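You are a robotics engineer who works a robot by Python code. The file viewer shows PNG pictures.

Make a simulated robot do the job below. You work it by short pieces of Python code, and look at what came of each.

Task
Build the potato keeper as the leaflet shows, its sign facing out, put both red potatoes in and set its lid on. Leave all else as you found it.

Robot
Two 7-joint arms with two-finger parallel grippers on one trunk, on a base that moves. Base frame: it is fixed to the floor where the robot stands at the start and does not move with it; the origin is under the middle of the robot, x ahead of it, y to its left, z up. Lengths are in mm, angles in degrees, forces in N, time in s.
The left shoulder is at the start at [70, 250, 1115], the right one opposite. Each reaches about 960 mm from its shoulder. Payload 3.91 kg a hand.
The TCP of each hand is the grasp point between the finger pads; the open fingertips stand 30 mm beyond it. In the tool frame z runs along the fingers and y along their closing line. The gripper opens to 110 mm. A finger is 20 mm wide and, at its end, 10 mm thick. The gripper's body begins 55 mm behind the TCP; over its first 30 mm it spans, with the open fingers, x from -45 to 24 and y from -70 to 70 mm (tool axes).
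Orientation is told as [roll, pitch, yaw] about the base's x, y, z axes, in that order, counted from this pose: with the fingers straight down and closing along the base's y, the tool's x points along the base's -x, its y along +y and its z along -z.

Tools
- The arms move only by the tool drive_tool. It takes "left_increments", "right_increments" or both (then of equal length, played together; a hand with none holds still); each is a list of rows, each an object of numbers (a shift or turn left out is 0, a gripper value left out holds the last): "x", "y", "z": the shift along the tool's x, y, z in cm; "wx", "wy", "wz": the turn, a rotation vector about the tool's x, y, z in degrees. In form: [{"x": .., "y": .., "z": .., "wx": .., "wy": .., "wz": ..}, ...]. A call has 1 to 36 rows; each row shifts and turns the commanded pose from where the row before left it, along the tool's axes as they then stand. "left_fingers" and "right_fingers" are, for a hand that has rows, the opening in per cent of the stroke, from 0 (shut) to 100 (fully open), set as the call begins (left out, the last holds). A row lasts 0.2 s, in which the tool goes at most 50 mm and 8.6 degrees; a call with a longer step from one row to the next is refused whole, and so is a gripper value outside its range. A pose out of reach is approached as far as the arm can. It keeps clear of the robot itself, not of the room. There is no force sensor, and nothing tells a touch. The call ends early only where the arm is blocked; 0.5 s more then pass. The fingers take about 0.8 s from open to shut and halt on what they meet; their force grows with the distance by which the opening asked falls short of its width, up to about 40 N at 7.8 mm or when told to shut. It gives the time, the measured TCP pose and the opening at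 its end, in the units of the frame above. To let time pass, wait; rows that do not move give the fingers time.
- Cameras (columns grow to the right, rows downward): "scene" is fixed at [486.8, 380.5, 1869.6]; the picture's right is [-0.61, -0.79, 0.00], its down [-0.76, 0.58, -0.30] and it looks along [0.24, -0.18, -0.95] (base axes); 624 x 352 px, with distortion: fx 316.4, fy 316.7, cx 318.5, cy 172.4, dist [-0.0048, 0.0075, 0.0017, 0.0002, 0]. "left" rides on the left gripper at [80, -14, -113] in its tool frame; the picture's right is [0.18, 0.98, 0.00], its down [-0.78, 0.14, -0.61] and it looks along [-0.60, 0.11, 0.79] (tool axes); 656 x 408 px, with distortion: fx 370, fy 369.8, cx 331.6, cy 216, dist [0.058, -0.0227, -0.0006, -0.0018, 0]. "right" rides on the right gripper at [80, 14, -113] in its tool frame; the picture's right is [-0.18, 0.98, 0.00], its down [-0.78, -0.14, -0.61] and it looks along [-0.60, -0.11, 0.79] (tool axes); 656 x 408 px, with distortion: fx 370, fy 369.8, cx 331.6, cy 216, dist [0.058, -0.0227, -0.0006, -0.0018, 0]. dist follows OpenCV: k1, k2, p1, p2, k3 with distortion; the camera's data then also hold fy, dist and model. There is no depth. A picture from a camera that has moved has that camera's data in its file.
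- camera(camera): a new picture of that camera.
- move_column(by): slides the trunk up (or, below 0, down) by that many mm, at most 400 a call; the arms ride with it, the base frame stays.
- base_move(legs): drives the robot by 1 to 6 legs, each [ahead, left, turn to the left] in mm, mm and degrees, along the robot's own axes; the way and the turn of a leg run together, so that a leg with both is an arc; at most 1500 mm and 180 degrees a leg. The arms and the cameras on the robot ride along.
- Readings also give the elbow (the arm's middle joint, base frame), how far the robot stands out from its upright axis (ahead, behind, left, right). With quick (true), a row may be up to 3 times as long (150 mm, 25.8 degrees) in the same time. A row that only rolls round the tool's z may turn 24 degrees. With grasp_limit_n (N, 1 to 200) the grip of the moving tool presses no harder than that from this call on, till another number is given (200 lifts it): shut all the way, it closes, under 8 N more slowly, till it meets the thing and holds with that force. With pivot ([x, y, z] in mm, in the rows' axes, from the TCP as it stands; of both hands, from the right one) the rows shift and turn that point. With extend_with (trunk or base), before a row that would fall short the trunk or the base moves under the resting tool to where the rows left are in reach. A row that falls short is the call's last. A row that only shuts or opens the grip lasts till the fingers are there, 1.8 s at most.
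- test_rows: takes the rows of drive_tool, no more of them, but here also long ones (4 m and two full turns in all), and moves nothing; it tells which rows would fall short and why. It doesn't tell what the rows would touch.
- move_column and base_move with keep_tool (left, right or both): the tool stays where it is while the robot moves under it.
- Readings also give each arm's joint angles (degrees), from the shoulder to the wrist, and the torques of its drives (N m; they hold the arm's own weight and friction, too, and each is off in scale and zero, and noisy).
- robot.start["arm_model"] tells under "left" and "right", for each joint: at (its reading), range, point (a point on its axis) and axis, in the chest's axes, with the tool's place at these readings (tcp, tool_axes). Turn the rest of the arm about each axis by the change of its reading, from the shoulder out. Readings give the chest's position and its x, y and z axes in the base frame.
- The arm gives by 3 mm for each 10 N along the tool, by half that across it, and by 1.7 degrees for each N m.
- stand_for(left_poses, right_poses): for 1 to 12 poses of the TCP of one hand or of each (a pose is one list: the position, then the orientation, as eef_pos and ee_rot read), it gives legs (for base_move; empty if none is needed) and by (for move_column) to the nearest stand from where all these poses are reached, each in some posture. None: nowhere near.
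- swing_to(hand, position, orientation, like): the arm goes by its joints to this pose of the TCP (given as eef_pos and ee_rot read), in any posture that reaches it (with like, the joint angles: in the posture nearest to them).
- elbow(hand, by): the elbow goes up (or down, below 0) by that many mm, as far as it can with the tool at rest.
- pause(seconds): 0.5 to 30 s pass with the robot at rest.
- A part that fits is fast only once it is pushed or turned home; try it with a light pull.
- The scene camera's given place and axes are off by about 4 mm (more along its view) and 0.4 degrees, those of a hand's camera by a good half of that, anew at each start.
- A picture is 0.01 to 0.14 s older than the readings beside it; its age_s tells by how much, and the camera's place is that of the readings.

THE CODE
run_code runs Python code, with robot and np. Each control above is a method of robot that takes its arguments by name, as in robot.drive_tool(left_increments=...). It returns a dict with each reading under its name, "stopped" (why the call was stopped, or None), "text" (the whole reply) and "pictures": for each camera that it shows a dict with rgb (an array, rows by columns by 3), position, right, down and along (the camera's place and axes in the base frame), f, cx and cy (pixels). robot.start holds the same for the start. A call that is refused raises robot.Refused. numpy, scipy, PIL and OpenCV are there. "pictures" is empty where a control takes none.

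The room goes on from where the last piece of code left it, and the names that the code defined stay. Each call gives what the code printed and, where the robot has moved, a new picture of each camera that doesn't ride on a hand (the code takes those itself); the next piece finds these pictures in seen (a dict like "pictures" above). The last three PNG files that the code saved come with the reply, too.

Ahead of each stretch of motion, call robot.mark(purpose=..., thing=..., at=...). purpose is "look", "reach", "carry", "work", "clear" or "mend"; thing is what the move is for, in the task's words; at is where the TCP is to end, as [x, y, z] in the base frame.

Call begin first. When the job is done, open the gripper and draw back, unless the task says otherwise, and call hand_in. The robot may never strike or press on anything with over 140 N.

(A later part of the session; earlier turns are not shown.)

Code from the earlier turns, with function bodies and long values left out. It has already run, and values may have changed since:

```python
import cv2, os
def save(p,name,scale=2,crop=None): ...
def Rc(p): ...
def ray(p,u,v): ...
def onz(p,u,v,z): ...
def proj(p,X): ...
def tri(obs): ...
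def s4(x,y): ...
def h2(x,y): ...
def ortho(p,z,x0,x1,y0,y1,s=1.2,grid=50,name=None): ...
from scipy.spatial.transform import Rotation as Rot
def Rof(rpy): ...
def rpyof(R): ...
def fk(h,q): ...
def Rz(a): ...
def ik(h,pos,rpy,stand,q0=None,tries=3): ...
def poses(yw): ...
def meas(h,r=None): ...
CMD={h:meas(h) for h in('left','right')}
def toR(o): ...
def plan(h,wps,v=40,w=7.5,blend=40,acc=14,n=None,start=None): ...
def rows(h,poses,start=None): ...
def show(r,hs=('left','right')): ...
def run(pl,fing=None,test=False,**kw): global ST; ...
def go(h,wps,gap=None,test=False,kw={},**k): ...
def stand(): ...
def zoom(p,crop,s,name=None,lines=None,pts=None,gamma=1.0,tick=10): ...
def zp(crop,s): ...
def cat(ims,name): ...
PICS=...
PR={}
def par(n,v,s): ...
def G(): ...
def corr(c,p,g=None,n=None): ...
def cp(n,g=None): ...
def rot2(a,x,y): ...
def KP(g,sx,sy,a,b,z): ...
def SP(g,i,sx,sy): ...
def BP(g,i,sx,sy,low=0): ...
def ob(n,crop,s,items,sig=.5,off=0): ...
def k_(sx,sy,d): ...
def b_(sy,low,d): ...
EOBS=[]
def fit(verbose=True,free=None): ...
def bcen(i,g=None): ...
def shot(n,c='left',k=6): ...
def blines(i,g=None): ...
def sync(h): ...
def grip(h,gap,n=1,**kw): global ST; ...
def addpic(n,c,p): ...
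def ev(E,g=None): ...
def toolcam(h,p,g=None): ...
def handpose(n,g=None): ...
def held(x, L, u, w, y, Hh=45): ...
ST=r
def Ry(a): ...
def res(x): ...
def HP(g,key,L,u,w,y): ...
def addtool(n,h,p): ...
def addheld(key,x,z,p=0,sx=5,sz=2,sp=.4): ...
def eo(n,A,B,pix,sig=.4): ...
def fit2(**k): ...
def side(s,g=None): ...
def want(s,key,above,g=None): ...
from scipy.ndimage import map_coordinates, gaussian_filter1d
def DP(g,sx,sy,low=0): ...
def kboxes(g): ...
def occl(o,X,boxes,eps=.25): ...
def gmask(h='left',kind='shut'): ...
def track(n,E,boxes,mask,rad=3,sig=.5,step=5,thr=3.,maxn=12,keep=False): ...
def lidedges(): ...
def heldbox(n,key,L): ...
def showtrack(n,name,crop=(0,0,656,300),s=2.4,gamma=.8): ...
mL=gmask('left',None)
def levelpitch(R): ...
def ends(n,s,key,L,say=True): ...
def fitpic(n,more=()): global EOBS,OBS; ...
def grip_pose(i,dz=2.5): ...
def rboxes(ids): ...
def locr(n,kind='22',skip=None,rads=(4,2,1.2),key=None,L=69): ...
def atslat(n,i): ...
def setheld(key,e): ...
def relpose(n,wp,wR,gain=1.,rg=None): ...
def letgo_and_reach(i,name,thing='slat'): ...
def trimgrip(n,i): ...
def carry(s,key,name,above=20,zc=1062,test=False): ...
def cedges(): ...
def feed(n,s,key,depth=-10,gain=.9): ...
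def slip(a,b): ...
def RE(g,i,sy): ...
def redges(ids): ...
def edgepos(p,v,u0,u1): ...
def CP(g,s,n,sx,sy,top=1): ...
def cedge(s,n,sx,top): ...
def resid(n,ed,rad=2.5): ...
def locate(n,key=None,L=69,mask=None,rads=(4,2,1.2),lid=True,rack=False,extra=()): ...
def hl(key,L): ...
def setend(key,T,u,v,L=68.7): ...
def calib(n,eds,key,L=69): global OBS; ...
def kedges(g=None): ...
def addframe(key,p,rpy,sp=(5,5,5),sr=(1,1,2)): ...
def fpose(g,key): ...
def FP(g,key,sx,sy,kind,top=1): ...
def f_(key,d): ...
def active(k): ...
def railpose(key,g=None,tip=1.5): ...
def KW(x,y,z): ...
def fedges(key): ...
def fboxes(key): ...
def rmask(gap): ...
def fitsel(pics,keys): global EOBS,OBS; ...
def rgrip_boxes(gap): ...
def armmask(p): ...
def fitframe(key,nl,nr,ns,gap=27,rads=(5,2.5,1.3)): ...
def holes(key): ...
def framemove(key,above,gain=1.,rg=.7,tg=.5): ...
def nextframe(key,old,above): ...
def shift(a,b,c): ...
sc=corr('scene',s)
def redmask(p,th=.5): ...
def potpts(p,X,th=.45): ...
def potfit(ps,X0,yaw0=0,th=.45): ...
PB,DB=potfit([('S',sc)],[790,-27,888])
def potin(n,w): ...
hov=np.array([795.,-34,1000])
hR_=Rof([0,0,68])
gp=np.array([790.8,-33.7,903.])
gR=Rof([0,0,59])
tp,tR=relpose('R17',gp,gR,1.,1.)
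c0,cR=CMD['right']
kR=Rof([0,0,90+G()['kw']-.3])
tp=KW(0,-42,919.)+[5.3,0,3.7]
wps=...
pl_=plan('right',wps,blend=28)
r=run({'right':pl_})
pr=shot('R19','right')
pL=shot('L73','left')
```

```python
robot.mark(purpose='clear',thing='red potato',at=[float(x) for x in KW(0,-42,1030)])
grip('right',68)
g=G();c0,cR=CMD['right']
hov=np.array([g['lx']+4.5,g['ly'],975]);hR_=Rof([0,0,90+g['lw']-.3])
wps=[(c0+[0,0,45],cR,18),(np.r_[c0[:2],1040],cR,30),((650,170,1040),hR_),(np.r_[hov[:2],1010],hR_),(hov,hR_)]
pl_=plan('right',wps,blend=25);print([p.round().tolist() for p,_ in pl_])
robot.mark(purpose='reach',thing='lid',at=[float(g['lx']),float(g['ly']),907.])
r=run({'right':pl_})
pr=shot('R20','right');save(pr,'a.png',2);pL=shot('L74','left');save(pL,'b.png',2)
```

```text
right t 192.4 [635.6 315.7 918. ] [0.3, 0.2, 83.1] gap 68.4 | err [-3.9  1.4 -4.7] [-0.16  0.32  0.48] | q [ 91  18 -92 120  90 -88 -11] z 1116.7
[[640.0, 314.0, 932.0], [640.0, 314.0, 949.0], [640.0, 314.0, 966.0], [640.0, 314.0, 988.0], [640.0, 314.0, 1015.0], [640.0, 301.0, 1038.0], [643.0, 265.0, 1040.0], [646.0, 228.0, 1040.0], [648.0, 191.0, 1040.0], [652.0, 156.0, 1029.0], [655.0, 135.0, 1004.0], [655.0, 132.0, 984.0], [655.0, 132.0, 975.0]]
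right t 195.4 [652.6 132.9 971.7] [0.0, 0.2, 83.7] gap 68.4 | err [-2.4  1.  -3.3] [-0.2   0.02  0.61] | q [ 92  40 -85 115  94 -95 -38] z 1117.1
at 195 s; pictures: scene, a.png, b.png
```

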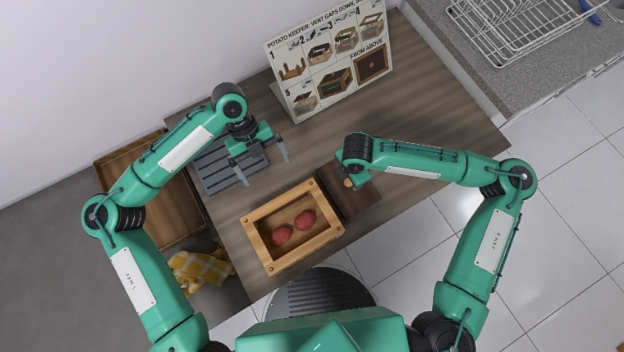

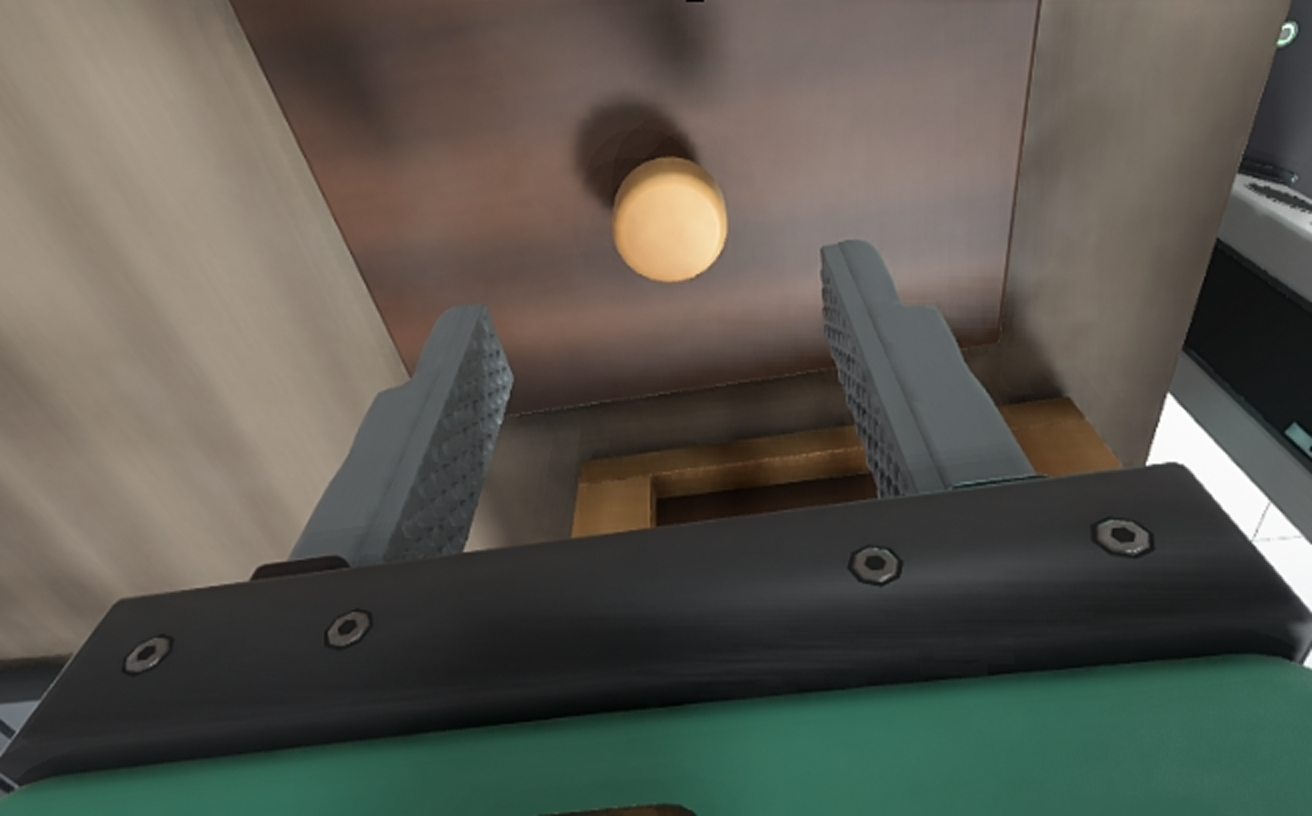

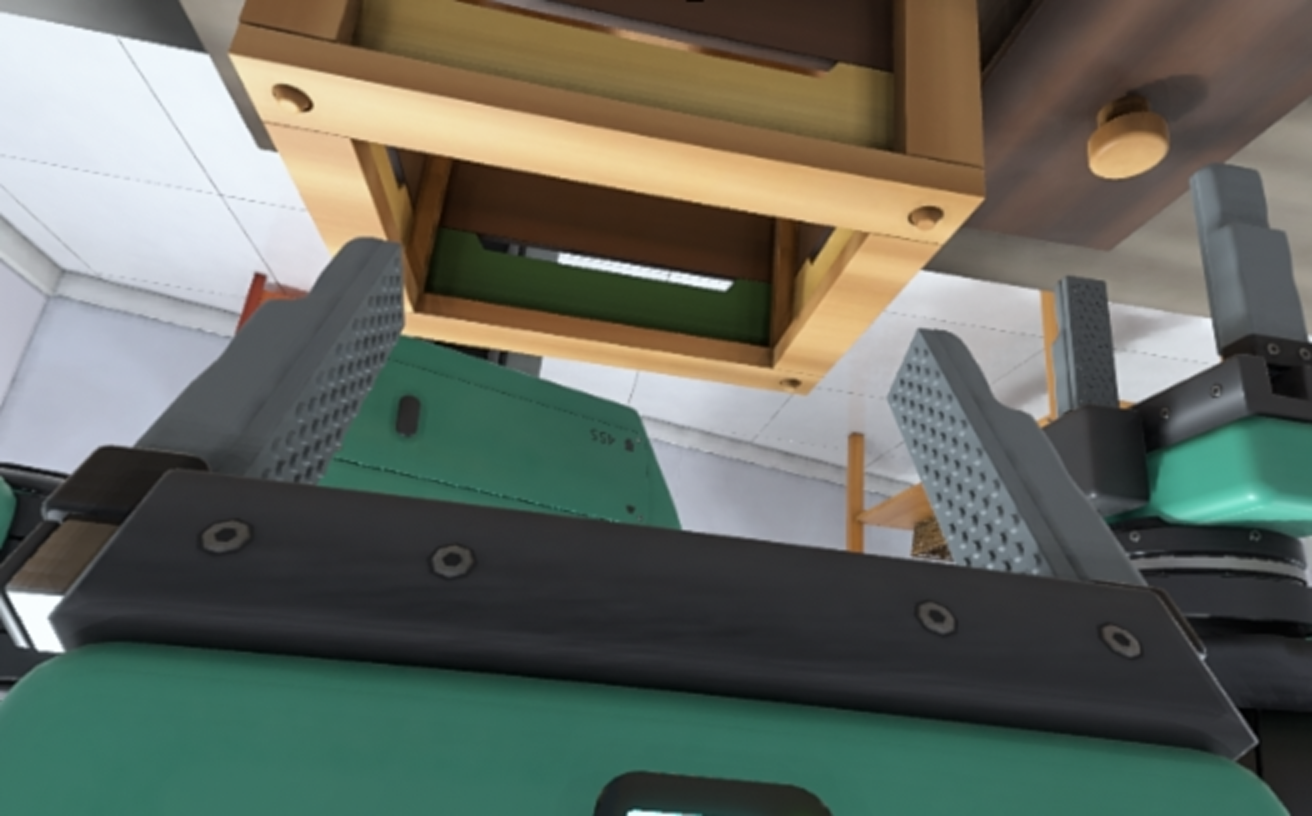

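```python
def fingmask(h,gap,base=None):
    m=gmask(h,None).copy();n=[k for k in PICS if PICS[k][0]==h][-1];t=toolcam(h,PICS[n][1],G())
    for s_ in(-1,1):
        for z0,z1,th,xw in((0,31,13,12),(-60,10,24,14)):
            X=np.array([[x,s_*(gap/2+y),z] for x in(-xw,xw) for y in(-1.5,th) for z in(z0,z1)],float)
            cv2.fillConvexPoly(m,cv2.convexHull(proj(t,X).astype(np.int32)),1)
    return m
GAPS={'R13':76,'R14':50,'R17':68,'R18':51,'R20':68.4}
for rad in(5,2.5,1.3):
    bx=kboxes(G())+fboxes('f6')
    for n,gp_ in GAPS.items():
        track(n,lidedges()+(kedges() if n=='R20' else []),bx,fingmask('right',gp_),rad)
    for n in('L70','L74'): track(n,kedges()+lidedges()+fedges('f6'),bx+(rgrip_boxes(68) if n=='L74' else []),mL,rad)
    fitsel(list(GAPS)+['L70','L74'],['lx','ly','lw','la','lb','lz'])
    g=G();print({k:round(float(g[k]),2) for k in('lx','ly','lw','la','lb','lz','lt','kh')})
for n in GAPS: print(n,[round(float(g[f'{n}{a}{j}']),2) for a in'pr' for j in range(3)])
showtrack('R20','a.png',s=2.2);showtrack('R13','b.png',crop=(400,0,656,260),s=4)
c=cp('R20');L=[]
for z,rr in((g['zt']+g['lz']+22.5,16),(g['zt']+g['lz']+13,16)):
    q=[np.array([g['lx']+rr*np.cos(a),g['ly']+rr*np.sin(a),z]) for a in np.linspace(0,2*np.pi,25)];L+=[(q[i],q[i+1]) for i in range(24)]
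cat([zoom(cp('R20'),(290,60,380,150),6,lines=L),zoom(cp('R13'),(540,125,630,215),6,lines=L),zoom(cp('L74'),(520,20,610,110),6,lines=L)],'c.png')
```

```text
{'lx': 650.85, 'ly': 132.31, 'lw': -6.56, 'la': 96.0, 'lb': 67.3, 'lz': 11.24, 'lt': 5.0, 'kh': 22.49}
{'lx': 650.71, 'ly': 132.22, 'lw': -6.52, 'la': 96.01, 'lb': 67.2, 'lz': 11.48, 'lt': 5.0, 'kh': 22.49}
{'lx': 650.72, 'ly': 132.28, 'lw': -6.56, 'la': 95.97, 'lb': 67.08, 'lz': 11.5, 'lt': 5.0, 'kh': 22.49}
R13 [-0.58, 0.05, 0.26, -0.0, -0.06, 0.0]
R14 [0.16, 0.88, 0.08, -0.03, 0.01, 0.01]
R17 [-0.3, -0.46, -0.44, -0.0, 0.01, -0.02]
R18 [-1.43, -0.08, 0.63, 0.03, -0.06, 0.06]
R20 [-2.87, 0.96, 0.69, -0.07, -0.08, 0.0]
at 195 s; pictures: a.png, b.png, c.png
```

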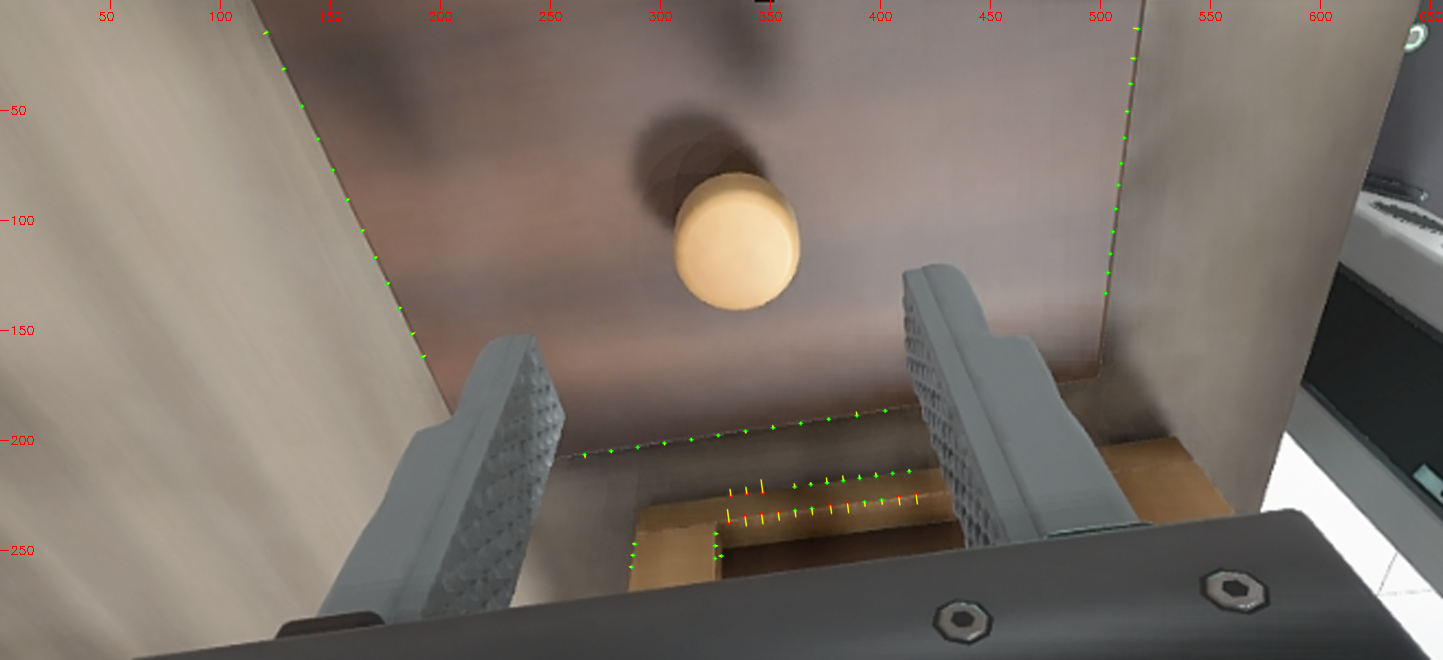

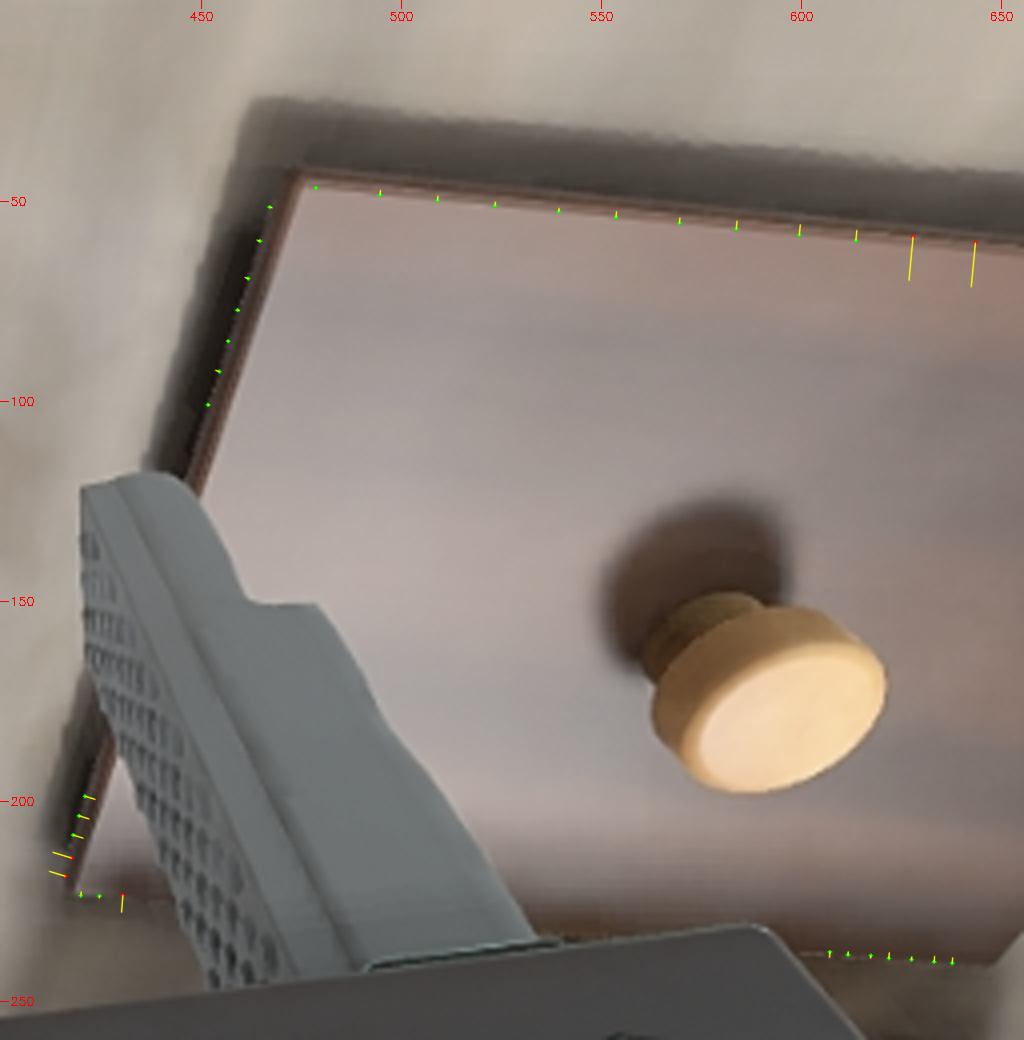

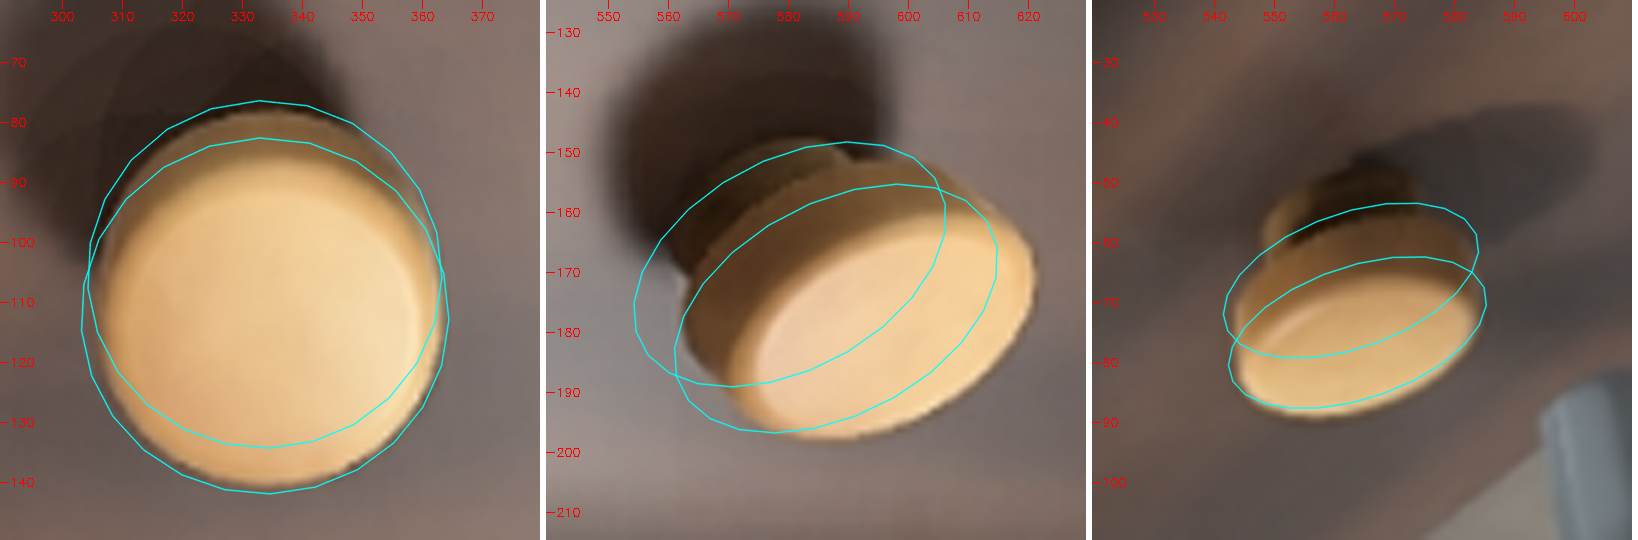

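```python
g=G();gp=np.array([g['lx'],g['ly'],908.]);gR=Rof([0,0,90+g['lw']])
print(handpose('R20')[0],rpyof(handpose('R20')[1]))
tp,tR=relpose('R20',gp,gR,1.,.6);print(tp-CMD['right'][0])
robot.mark(purpose='reach',thing='lid',at=gp.tolist())
go('right',[(np.r_[tp[:2],945],tR),(tp,tR,14)],blend=10,gap=48)
pr=shot('R21','right')
for j in range(3): PR[f'R21p{j}'][2]=2.5
for rad in(8,4,2,1.3): track('R21',lidedges(),kboxes(G()),fingmask('right',48),rad);fitsel(['R21'],[])
hp,hR=handpose('R21');print(hp,rpyof(hR),'knob in tool',(hR.T@(np.array([g['lx'],g['ly'],893])-hp)).round(1))
showtrack('R21','a.png',s=2.2)
```

```text
[653.35453457 131.90448021 970.38058777] [ 0.00827527  0.11585246 83.53705391]
[ -2.63237255   0.37959509 -62.38058777]
right t 197.6 [649.7 129.7 908.9] [0.2, 0.2, 83.6] gap 48.1 | err [-2.6 -2.5 -3.7] [-0.24  0.23  0.57] | q [ 87  40 -89 116  88 -90 -39] z 1117.0
[650.20824616 129.91505716 908.34369544] [ 0.23367115  0.17854209 83.60405183] knob in tool [-2.5 -0.3 15.3]
at 198 s; pictures: scene, a.png
```

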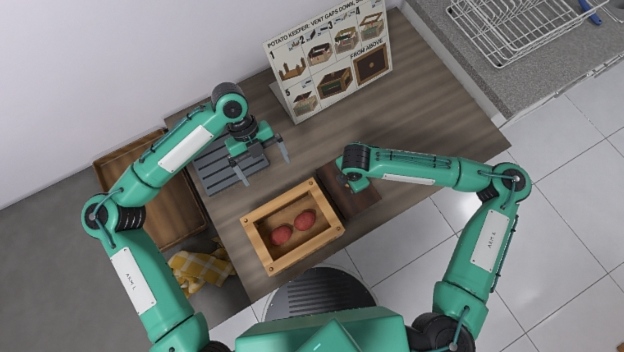

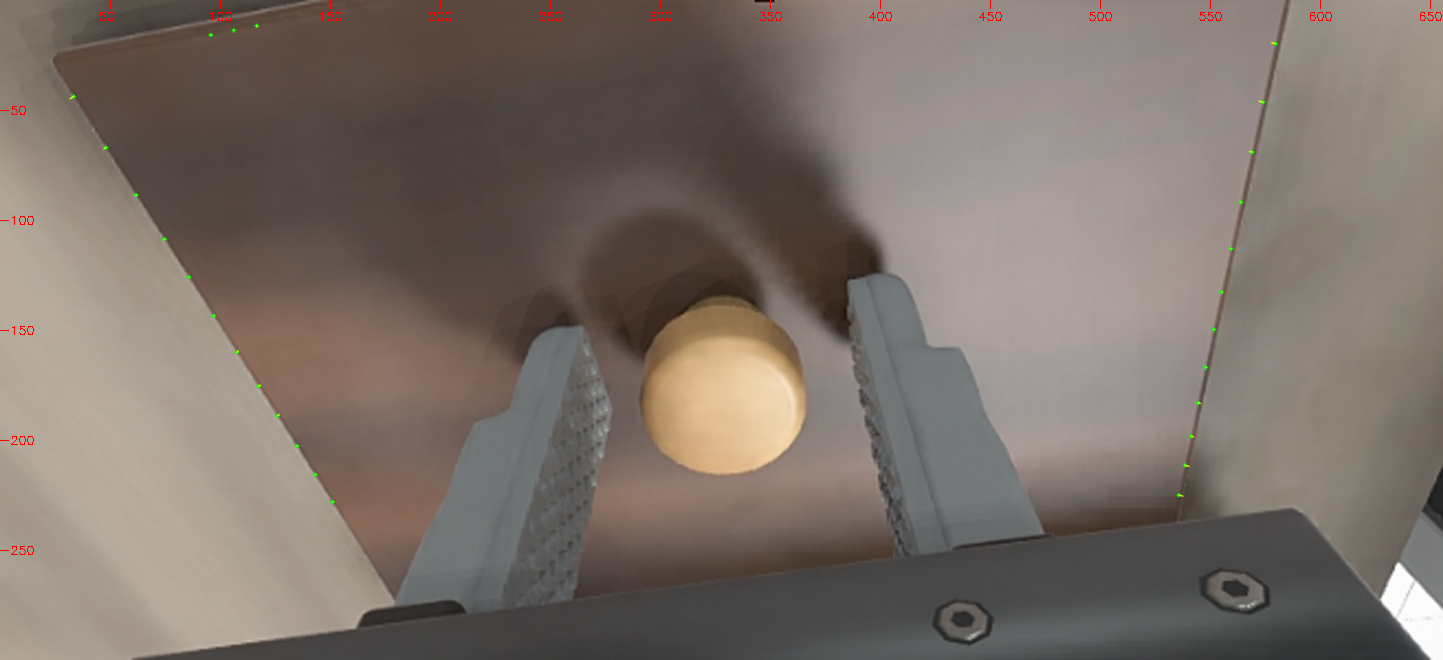

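```python
grip('right',0,grasp_limit_n=200)
pr=shot('R22','right')
for j in range(3): PR[f'R22p{j}'][2]=2.5
for rad in(8,4,2,1.3): track('R22',lidedges(),kboxes(G()),fingmask('right',30),rad);fitsel(['R22'],[])
g=G();hp,hR=handpose('R22');ltop=np.array([g['lx'],g['ly'],g['zt']+g['lz']])
LT=hR.T@(ltop-hp);LR=hR.T@Rz(g['lw']);print('lid top in tool',LT.round(2),rpyof(hR))
showtrack('R22','a.png',s=2.2)
fp,fR=fpose(g,'f6');FT=fp[2]+g['ft'];print(fp,FT,g['f6w'])
wl=np.r_[fp[:2],FT+11.5+9];wlR=Rz(g['f6w']-90);wR=wlR@LR.T;wp=wl-wR@LT;print(wp,rpyof(wR))
print('CMD-true now',CMD['right'][0]-hp)
c0,cR=CMD['right'];tp=wp+[4,0.5,3.5];tR=Rof([0,0,rpyof(wR)[2]+.3])
wps=[(c0+[0,-2,140],cR,28),(np.r_[tp[:2],1052],tR,30),(tp,tR,10)]
pl_=plan('right',wps,blend=18,w=7);print([(p.round().tolist(),round(float(rpyof(R)[2]))) for p,R in pl_])
run({'right':pl_},test=True)
```

```text
right t 198.8 [648.8 129.8 909.6] [0.3, 0.2, 83.6] gap 28.8 | err [-3.5 -2.4 -3. ] [-0.23  0.33  0.57] | q [ 87  40 -89 116  88 -90 -39] z 1116.9
lid top in tool [-0.56 -0.12 35.09] [ 0.28467499  0.0977486  83.68979989]
[639.11394849 355.98227151 966.2573937 ] 977.4149844192515 -7.021567732855869
[ 638.61307048  355.98743187 1033.00580733] [ 0.28467499  0.0977486  -6.76863934]
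CMD-true now [1.60251311 0.45674788 4.30984175]
[([652.0, 132.0, 923.0], 83), ([652.0, 132.0, 946.0], 83), ([652.0, 131.0, 974.0], 83), ([652.0, 131.0, 1001.0], 83), ([652.0, 131.0, 1028.0], 83), ([652.0, 135.0, 1052.0], 81), ([652.0, 148.0, 1053.0], 76), ([651.0, 161.0, 1053.0], 71), ([650.0, 174.0, 1052.0], 66), ([650.0, 187.0, 1052.0], 61), ([649.0, 200.0, 1052.0], 55), ([649.0, 213.0, 1052.0], 50), ([648.0, 226.0, 1052.0], 45), ([648.0, 239.0, 1052.0], 40), ([647.0, 251.0, 1052.0], 35), ([647.0, 264.0, 1052.0], 30), ([646.0, 277.0, 1052.0], 25), ([645.0, 290.0, 1052.0], 20), ([645.0, 303.0, 1052.0], 15), ([644.0, 316.0, 1052.0], 10), ([644.0, 329.0, 1052.0], 5), ([643.0, 342.0, 1052.0], -1), ([643.0, 352.0, 1051.0], -5), ([643.0, 356.0, 1044.0], -6), ([643.0, 356.0, 1037.0], -6)]
25 rows every row is in reach
at 199 s; pictures: scene, a.png
```

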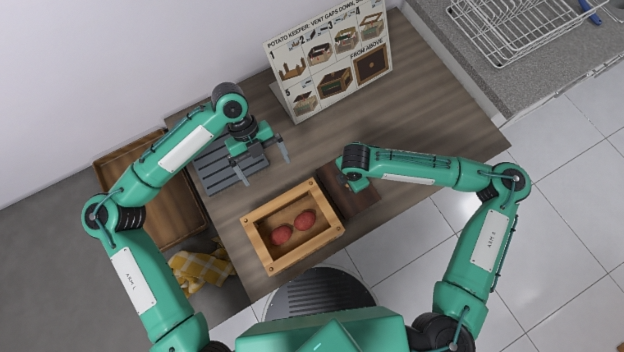

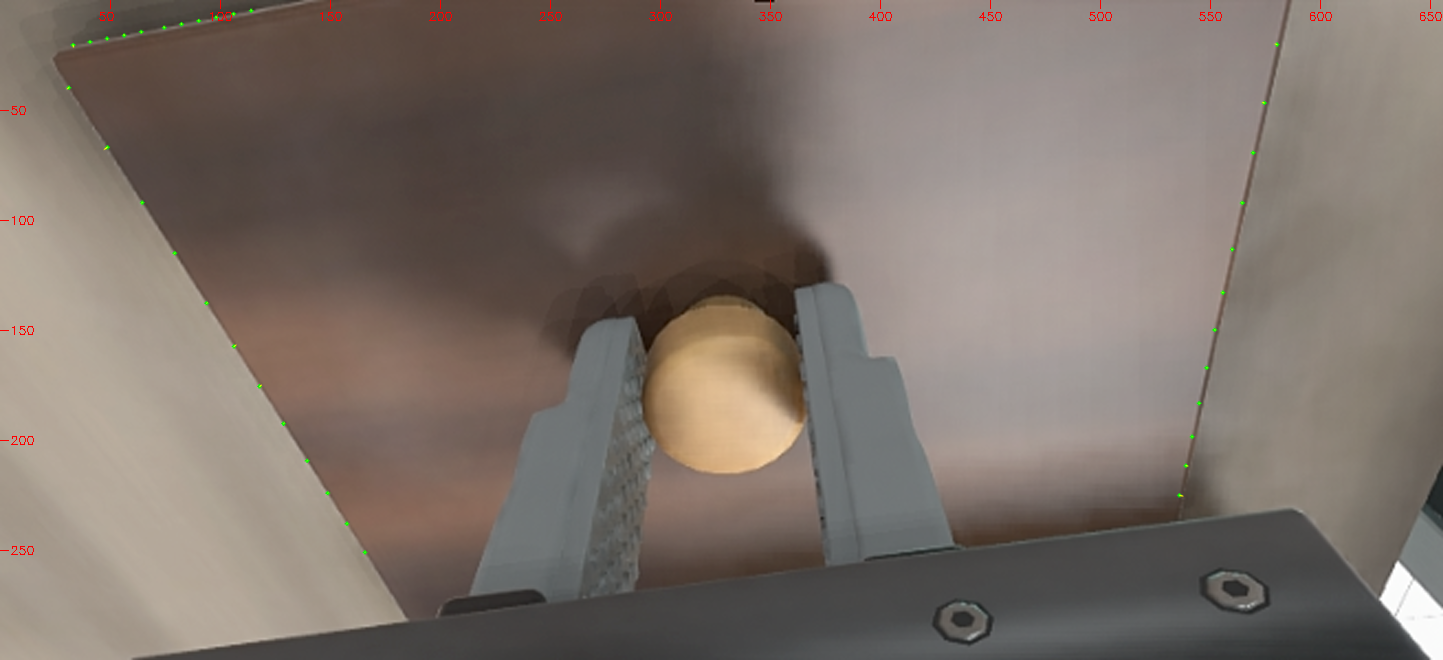

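```python
LT[0]=-2.2;wp=wl-wR@LT;tp=wp+[4,0.5,3.5]
wps=[(c0+[0,-2,140],cR,30),(np.r_[tp[:2],1052],tR,40),(tp,tR,10)]
pl_=plan('right',wps,blend=18,w=7.8);print(len(pl_))
robot.mark(purpose='carry',thing='lid',at=[float(x) for x in wp+[0,0,-14]])
r=run({'right':pl_});print(r['right_joint torques'])
pr=shot('R23','right');pL=shot('L75','left');save(pr,'a.png',2);save(pL,'b.png',2);print(handpose('R23')[0],rpyof(handpose('R23')[1]))
```

```text
19
right t 203.7 [ 638.   357.5 1033.4] [-0.1, 0.1, -6.0] gap 28.8 | err [-3.   0.8 -3.1] [-0.09  0.11  0.47] | q [108  12 -88 116 108 -87  79] z 1113.9
[20.11, 2.93, 9.1, -2.75, 0.16, -0.18, 0.13]
[ 636.88580013  356.76927669 1033.05993545] [-0.0664754  -0.03122593 -6.15280259]
at 204 s; pictures: scene, a.png, b.png
```

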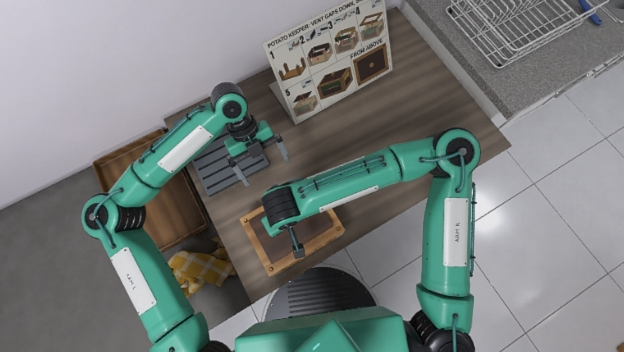

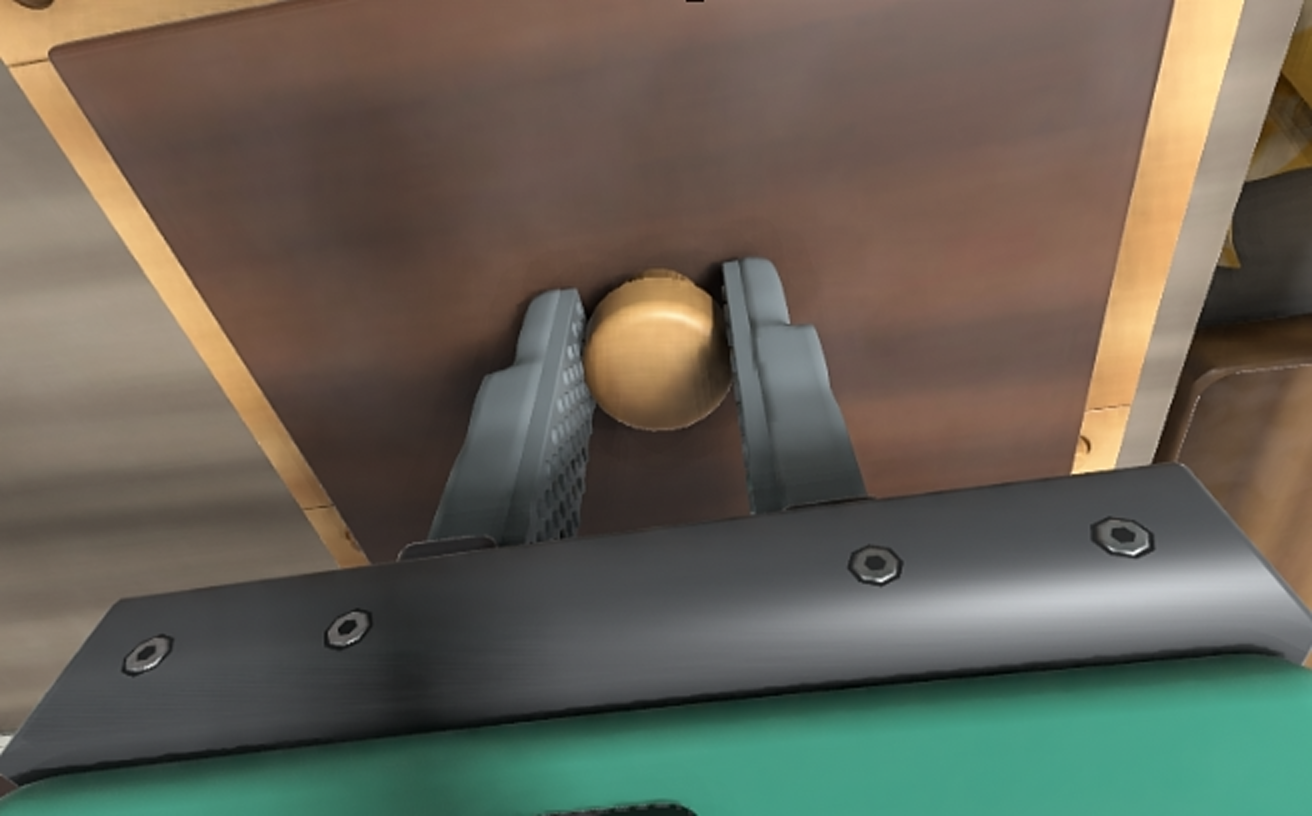

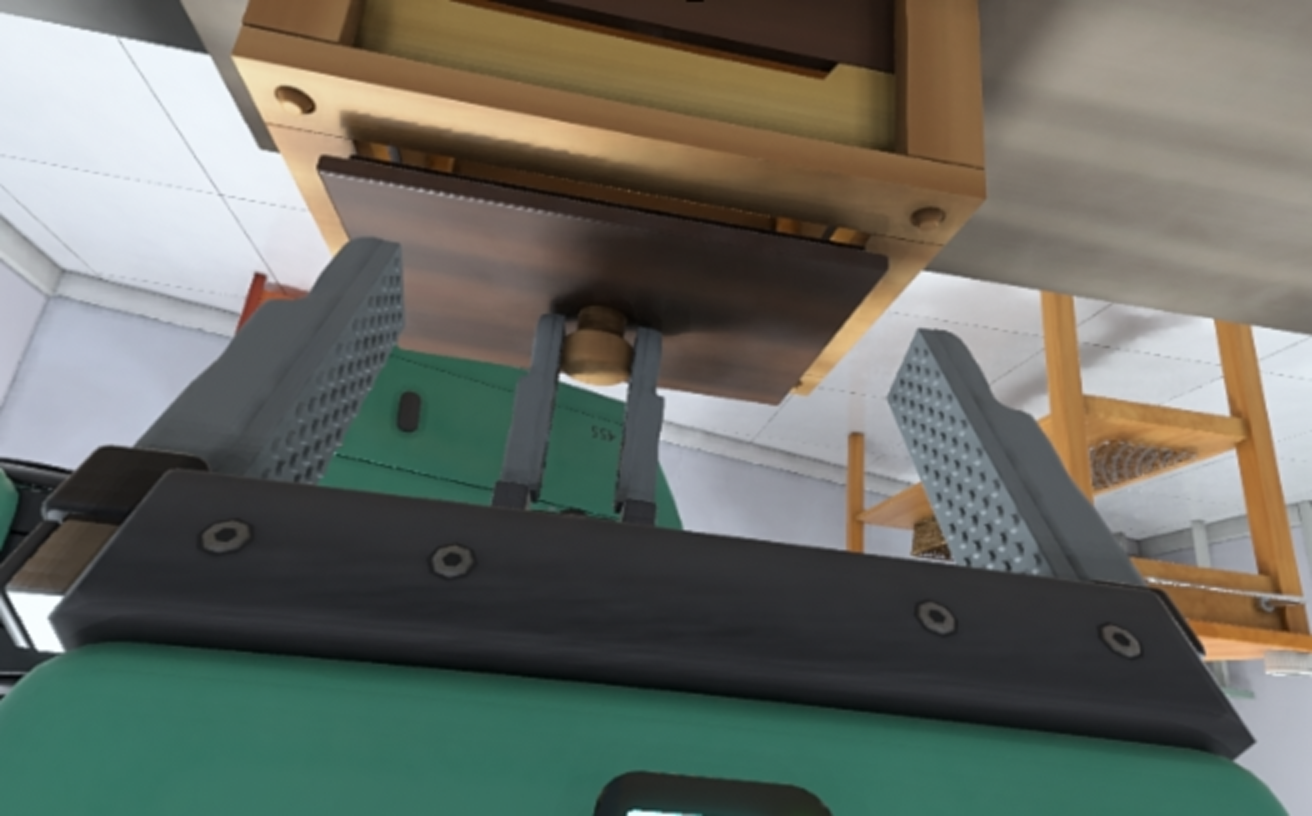

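```python
par('lt1',6,1.);par('lpa',91,2);par('lpb',61,2);par('lt2',11.5,.5);par('lA',96,.5);par('lB',67,.7)
def LP(g,key,sx,sy,lev):
    p,R=fpose(g,key)
    a,b,z={0:(g['lB'],g['lA'],0),1:(g['lB'],g['lA'],-g['lt1']),2:(g['lpb'],g['lpa'],-g['lt2'])}[lev]
    return p+R@np.array([sx*a,sy*b,z])
ring=[(1,1),(1,-1),(-1,-1),(-1,1)]
def ledges(key,levs=(0,),sides=range(4)): return [((LP,(key,*ring[i],l)),(LP,(key,*ring[(i+1)%4],l))) for l in levs for i in sides]
def lboxes(key,m=0.):
    g=G();p,R=fpose(g,key)
    return [(p,R,np.array([-g['lB']-m,-g['lA']-m,-g['lt1']]),np.array([g['lB']+m,g['lA']+m,0.])),(p,R,np.array([-g['lpb']-m,-g['lpa']-m,-g['lt2']]),np.array([g['lpb']+m,g['lpa']+m,-g['lt1']]))]
hp,hR=handpose('R23');addframe('d1',hp+hR@LT,(0,0,rpyof(hR)[2]-.25),(3,3,2),(.7,.7,1))
def EL(E):
    g=G();return [(e[0][0](g,*e[0][1]),e[1][0](g,*e[1][1])) for e in E]
for rad in(4,2,1.2): 
    track('L75',kedges()+fedges('f6'),kboxes(G())+fboxes('f6')+lboxes('d1',4),mL,rad);fitsel(['L75'],[])
c=cp('L75')
cat([zoom(c,(150,65,230,115),9,gamma=.55),zoom(c,(380,100,460,150),9,gamma=.55)],'a.png')
L=EL(ledges('d1',(0,))+ledges('d1',(1,2),(0,)))
cat([zoom(c,(150,65,230,115),9,gamma=.55,lines=L),zoom(c,(380,100,460,150),9,gamma=.55,lines=L)],'b.png')
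zoom(cp('R23'),(0,0,656,300),2.2,'c.png',lines=EL(ledges('d1',(0,1)))+[(a,b,(255,255,0)) for a,b in EL([e for e in fedges('f6') if e[0][1][3]=='o' and e[0][1][4]==1])],tick=50)
```

```text
at 204 s; pictures: a.png, b.png, c.png
```

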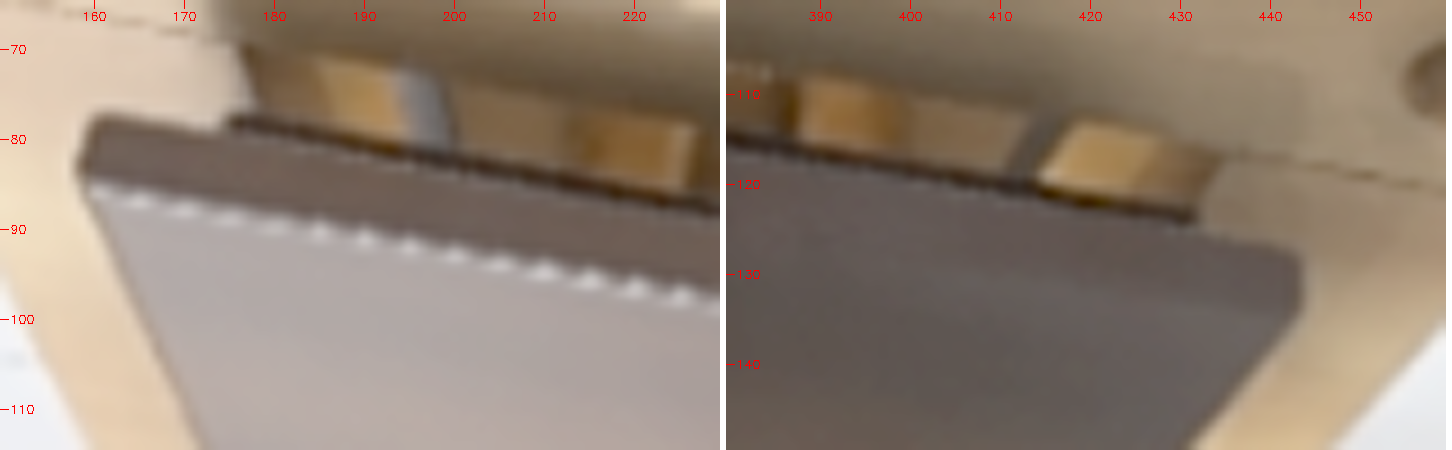

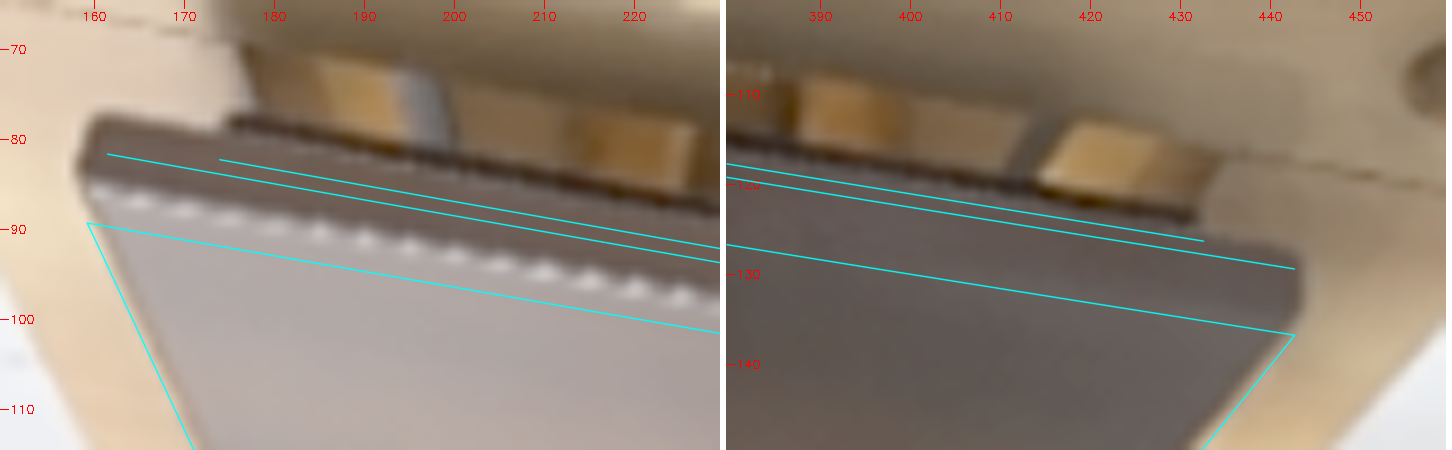

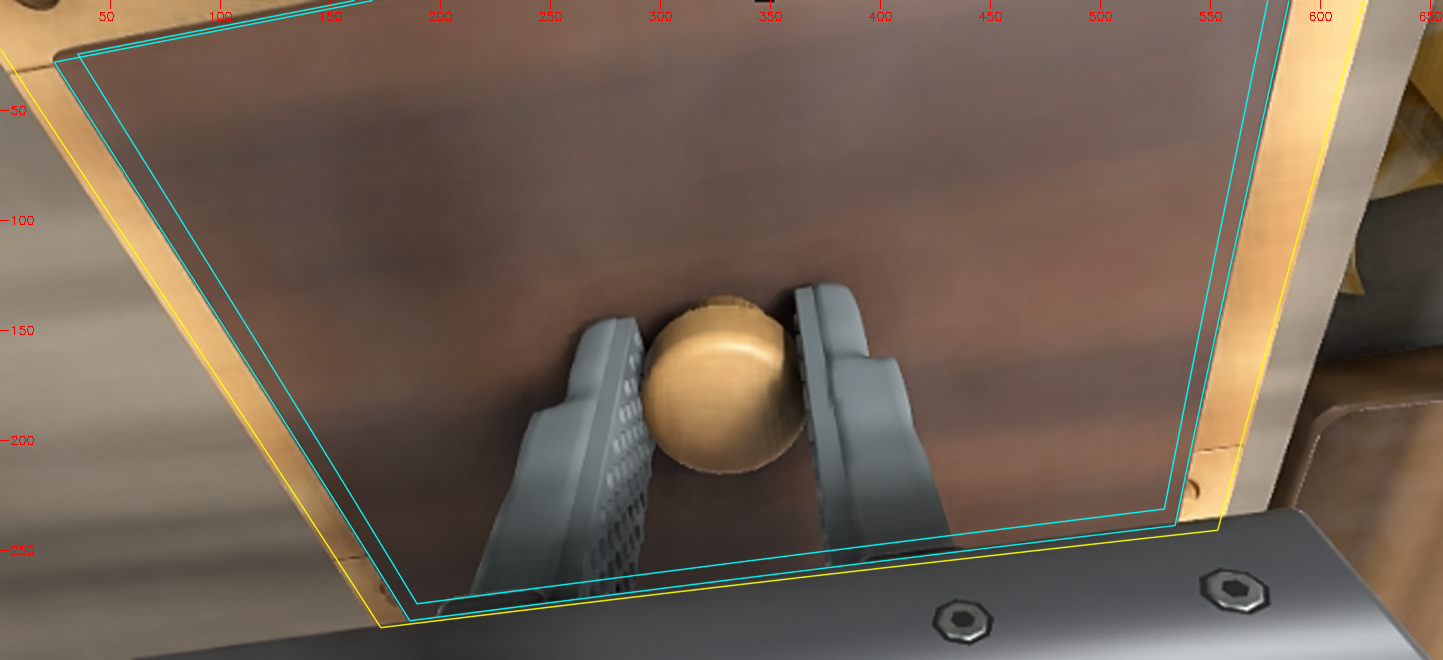

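```python
def SP(g,key,sx,sy,out):
    p,R=fpose(g,key);return p+R@[sx*(g['fA']-g['fa']),sy*(g['fB']-(1.5 if out else g['fb']-5)),g['ft']]
def seams(n,boxes,mask,rad):
    g=G();c=cp(n);im=c['rgb'].astype(np.float32).mean(2);k=0
    for sx in(-1,1):
        for sy in(-1,1):
            ed=((SP,('f6',sx,sy,1)),(SP,('f6',sx,sy,0)));a=SP(g,'f6',sx,sy,1);b=SP(g,'f6',sx,sy,0);t=np.linspace(.05,.95,10);X=a+np.outer(t,b-a);uv=proj(c,X)
            ok=(uv[:,0]>4)&(uv[:,0]<650)&(uv[:,1]>4)&(uv[:,1]<400)&~occl(c['position'],X,boxes)
            ok[ok]=mask[uv[ok,1].astype(int),uv[ok,0].astype(int)]==0
            if ok.sum()<2: continue
            d=uv[-1]-uv[0];d/=np.linalg.norm(d);nn=np.array([-d[1],d[0]]);ss=np.arange(-rad-3,rad+3.01,.125)
            Pp=uv[ok][None]+ss[:,None,None]*nn;pr=map_coordinates(im,[Pp[...,1],Pp[...,0]],order=1,mode='nearest').mean(1)
            cu=gaussian_filter1d(pr,6,order=2);cu[np.abs(ss)>rad]=-1e9;j=cu.argmax()
            EOBS.append((n,ed,np.array([t[ok].mean()]),np.array([proj(c,a+t[ok].mean()*(b-a))[0]+ss[j]*nn]),np.array([nn]),.4));k+=1
    return k
def fitlid(key,nl,nr,rads=(5,3,1.5,1.2),shape=(),plug=True,held=True):
    for j in range(3): PR[f'{nr}p{j}'][2]=2.5
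    for rad in rads:
        gb=rgrip_boxes(29) if held else []
        gb=[b if i<2 else b for i,b in enumerate(gb)]
        track(nl,kedges()+[e for e in fedges('f6') if e[0][1][3]=='o'],kboxes(G())+fboxes('f6')+lboxes(key,3)+gb,mL,min(rad,2))
        track(nl,ledges(key,(0,),(1,2,3))+(ledges(key,(2,),(0,)) if plug else []),gb,mL,rad,keep=True)
        if not plug: track(nl,ledges(key,(1,),(0,)),gb,mL,rad,keep=True)
        m=fingmask('right',29)
        track(nr,[e for e in fedges('f6') if e[0][1][3]=='o' and e[0][1][4]==1],lboxes(key,1),m,rad)
        track(nr,ledges(key,(0,),(1,3))+ledges(key,(1,),(2,)),[],m,rad,keep=True)
        seams(nr,lboxes(key,2),m,rad+1)
        fitsel([nl,nr],[key+k for k in'xyzuvw']+list(shape))
    return lidrep(key)
def lidrep(key):
    g=G();p,R=fpose(g,key);fp,fR=fpose(g,'f6');d=fR.T@(p-fp)-[0,0,g['ft']];rv=np.degrees(Rot.from_matrix(fR.T@R).as_rotvec())
    print('lid top centre rel frame top',d.round(2),'rot',rv.round(2),{k:round(float(g[k]),2) for k in('lA','lB','lt1','lt2','lpa','lpb')});return d,rv
PR['d1x'][0]+=2;PR['d1y'][0]-=.7
fitlid('d1','L75','R23',shape=('lA','lB','lt1','lpb'))
c=cp('L75');L=EL(ledges('d1',(0,))+ledges('d1',(1,2),(0,)))
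cat([zoom(c,(150,65,230,115),9,gamma=.55,lines=L),zoom(c,(380,100,460,150),9,gamma=.55,lines=L)],'b.png')
showtrack('L75','a.png',crop=(100,0,520,220),s=3.3);showtrack('R23','c.png',s=2.2)
print([round(float(G()[f'R23{a}{j}']),2) for a in'pr' for j in range(3)])
```

```text
lid top centre rel frame top [ 2.26  0.99 19.57] rot [-0.34 -0.1   0.54] {'lA': 96.0, 'lB': 66.78, 'lt1': 5.99, 'lt2': 11.5, 'lpa': 91.0, 'lpb': 60.2}
[0.5, 0.45, 2.5, -0.05, -0.04, 0.07]
at 204 s; pictures: b.png, a.png, c.png
```

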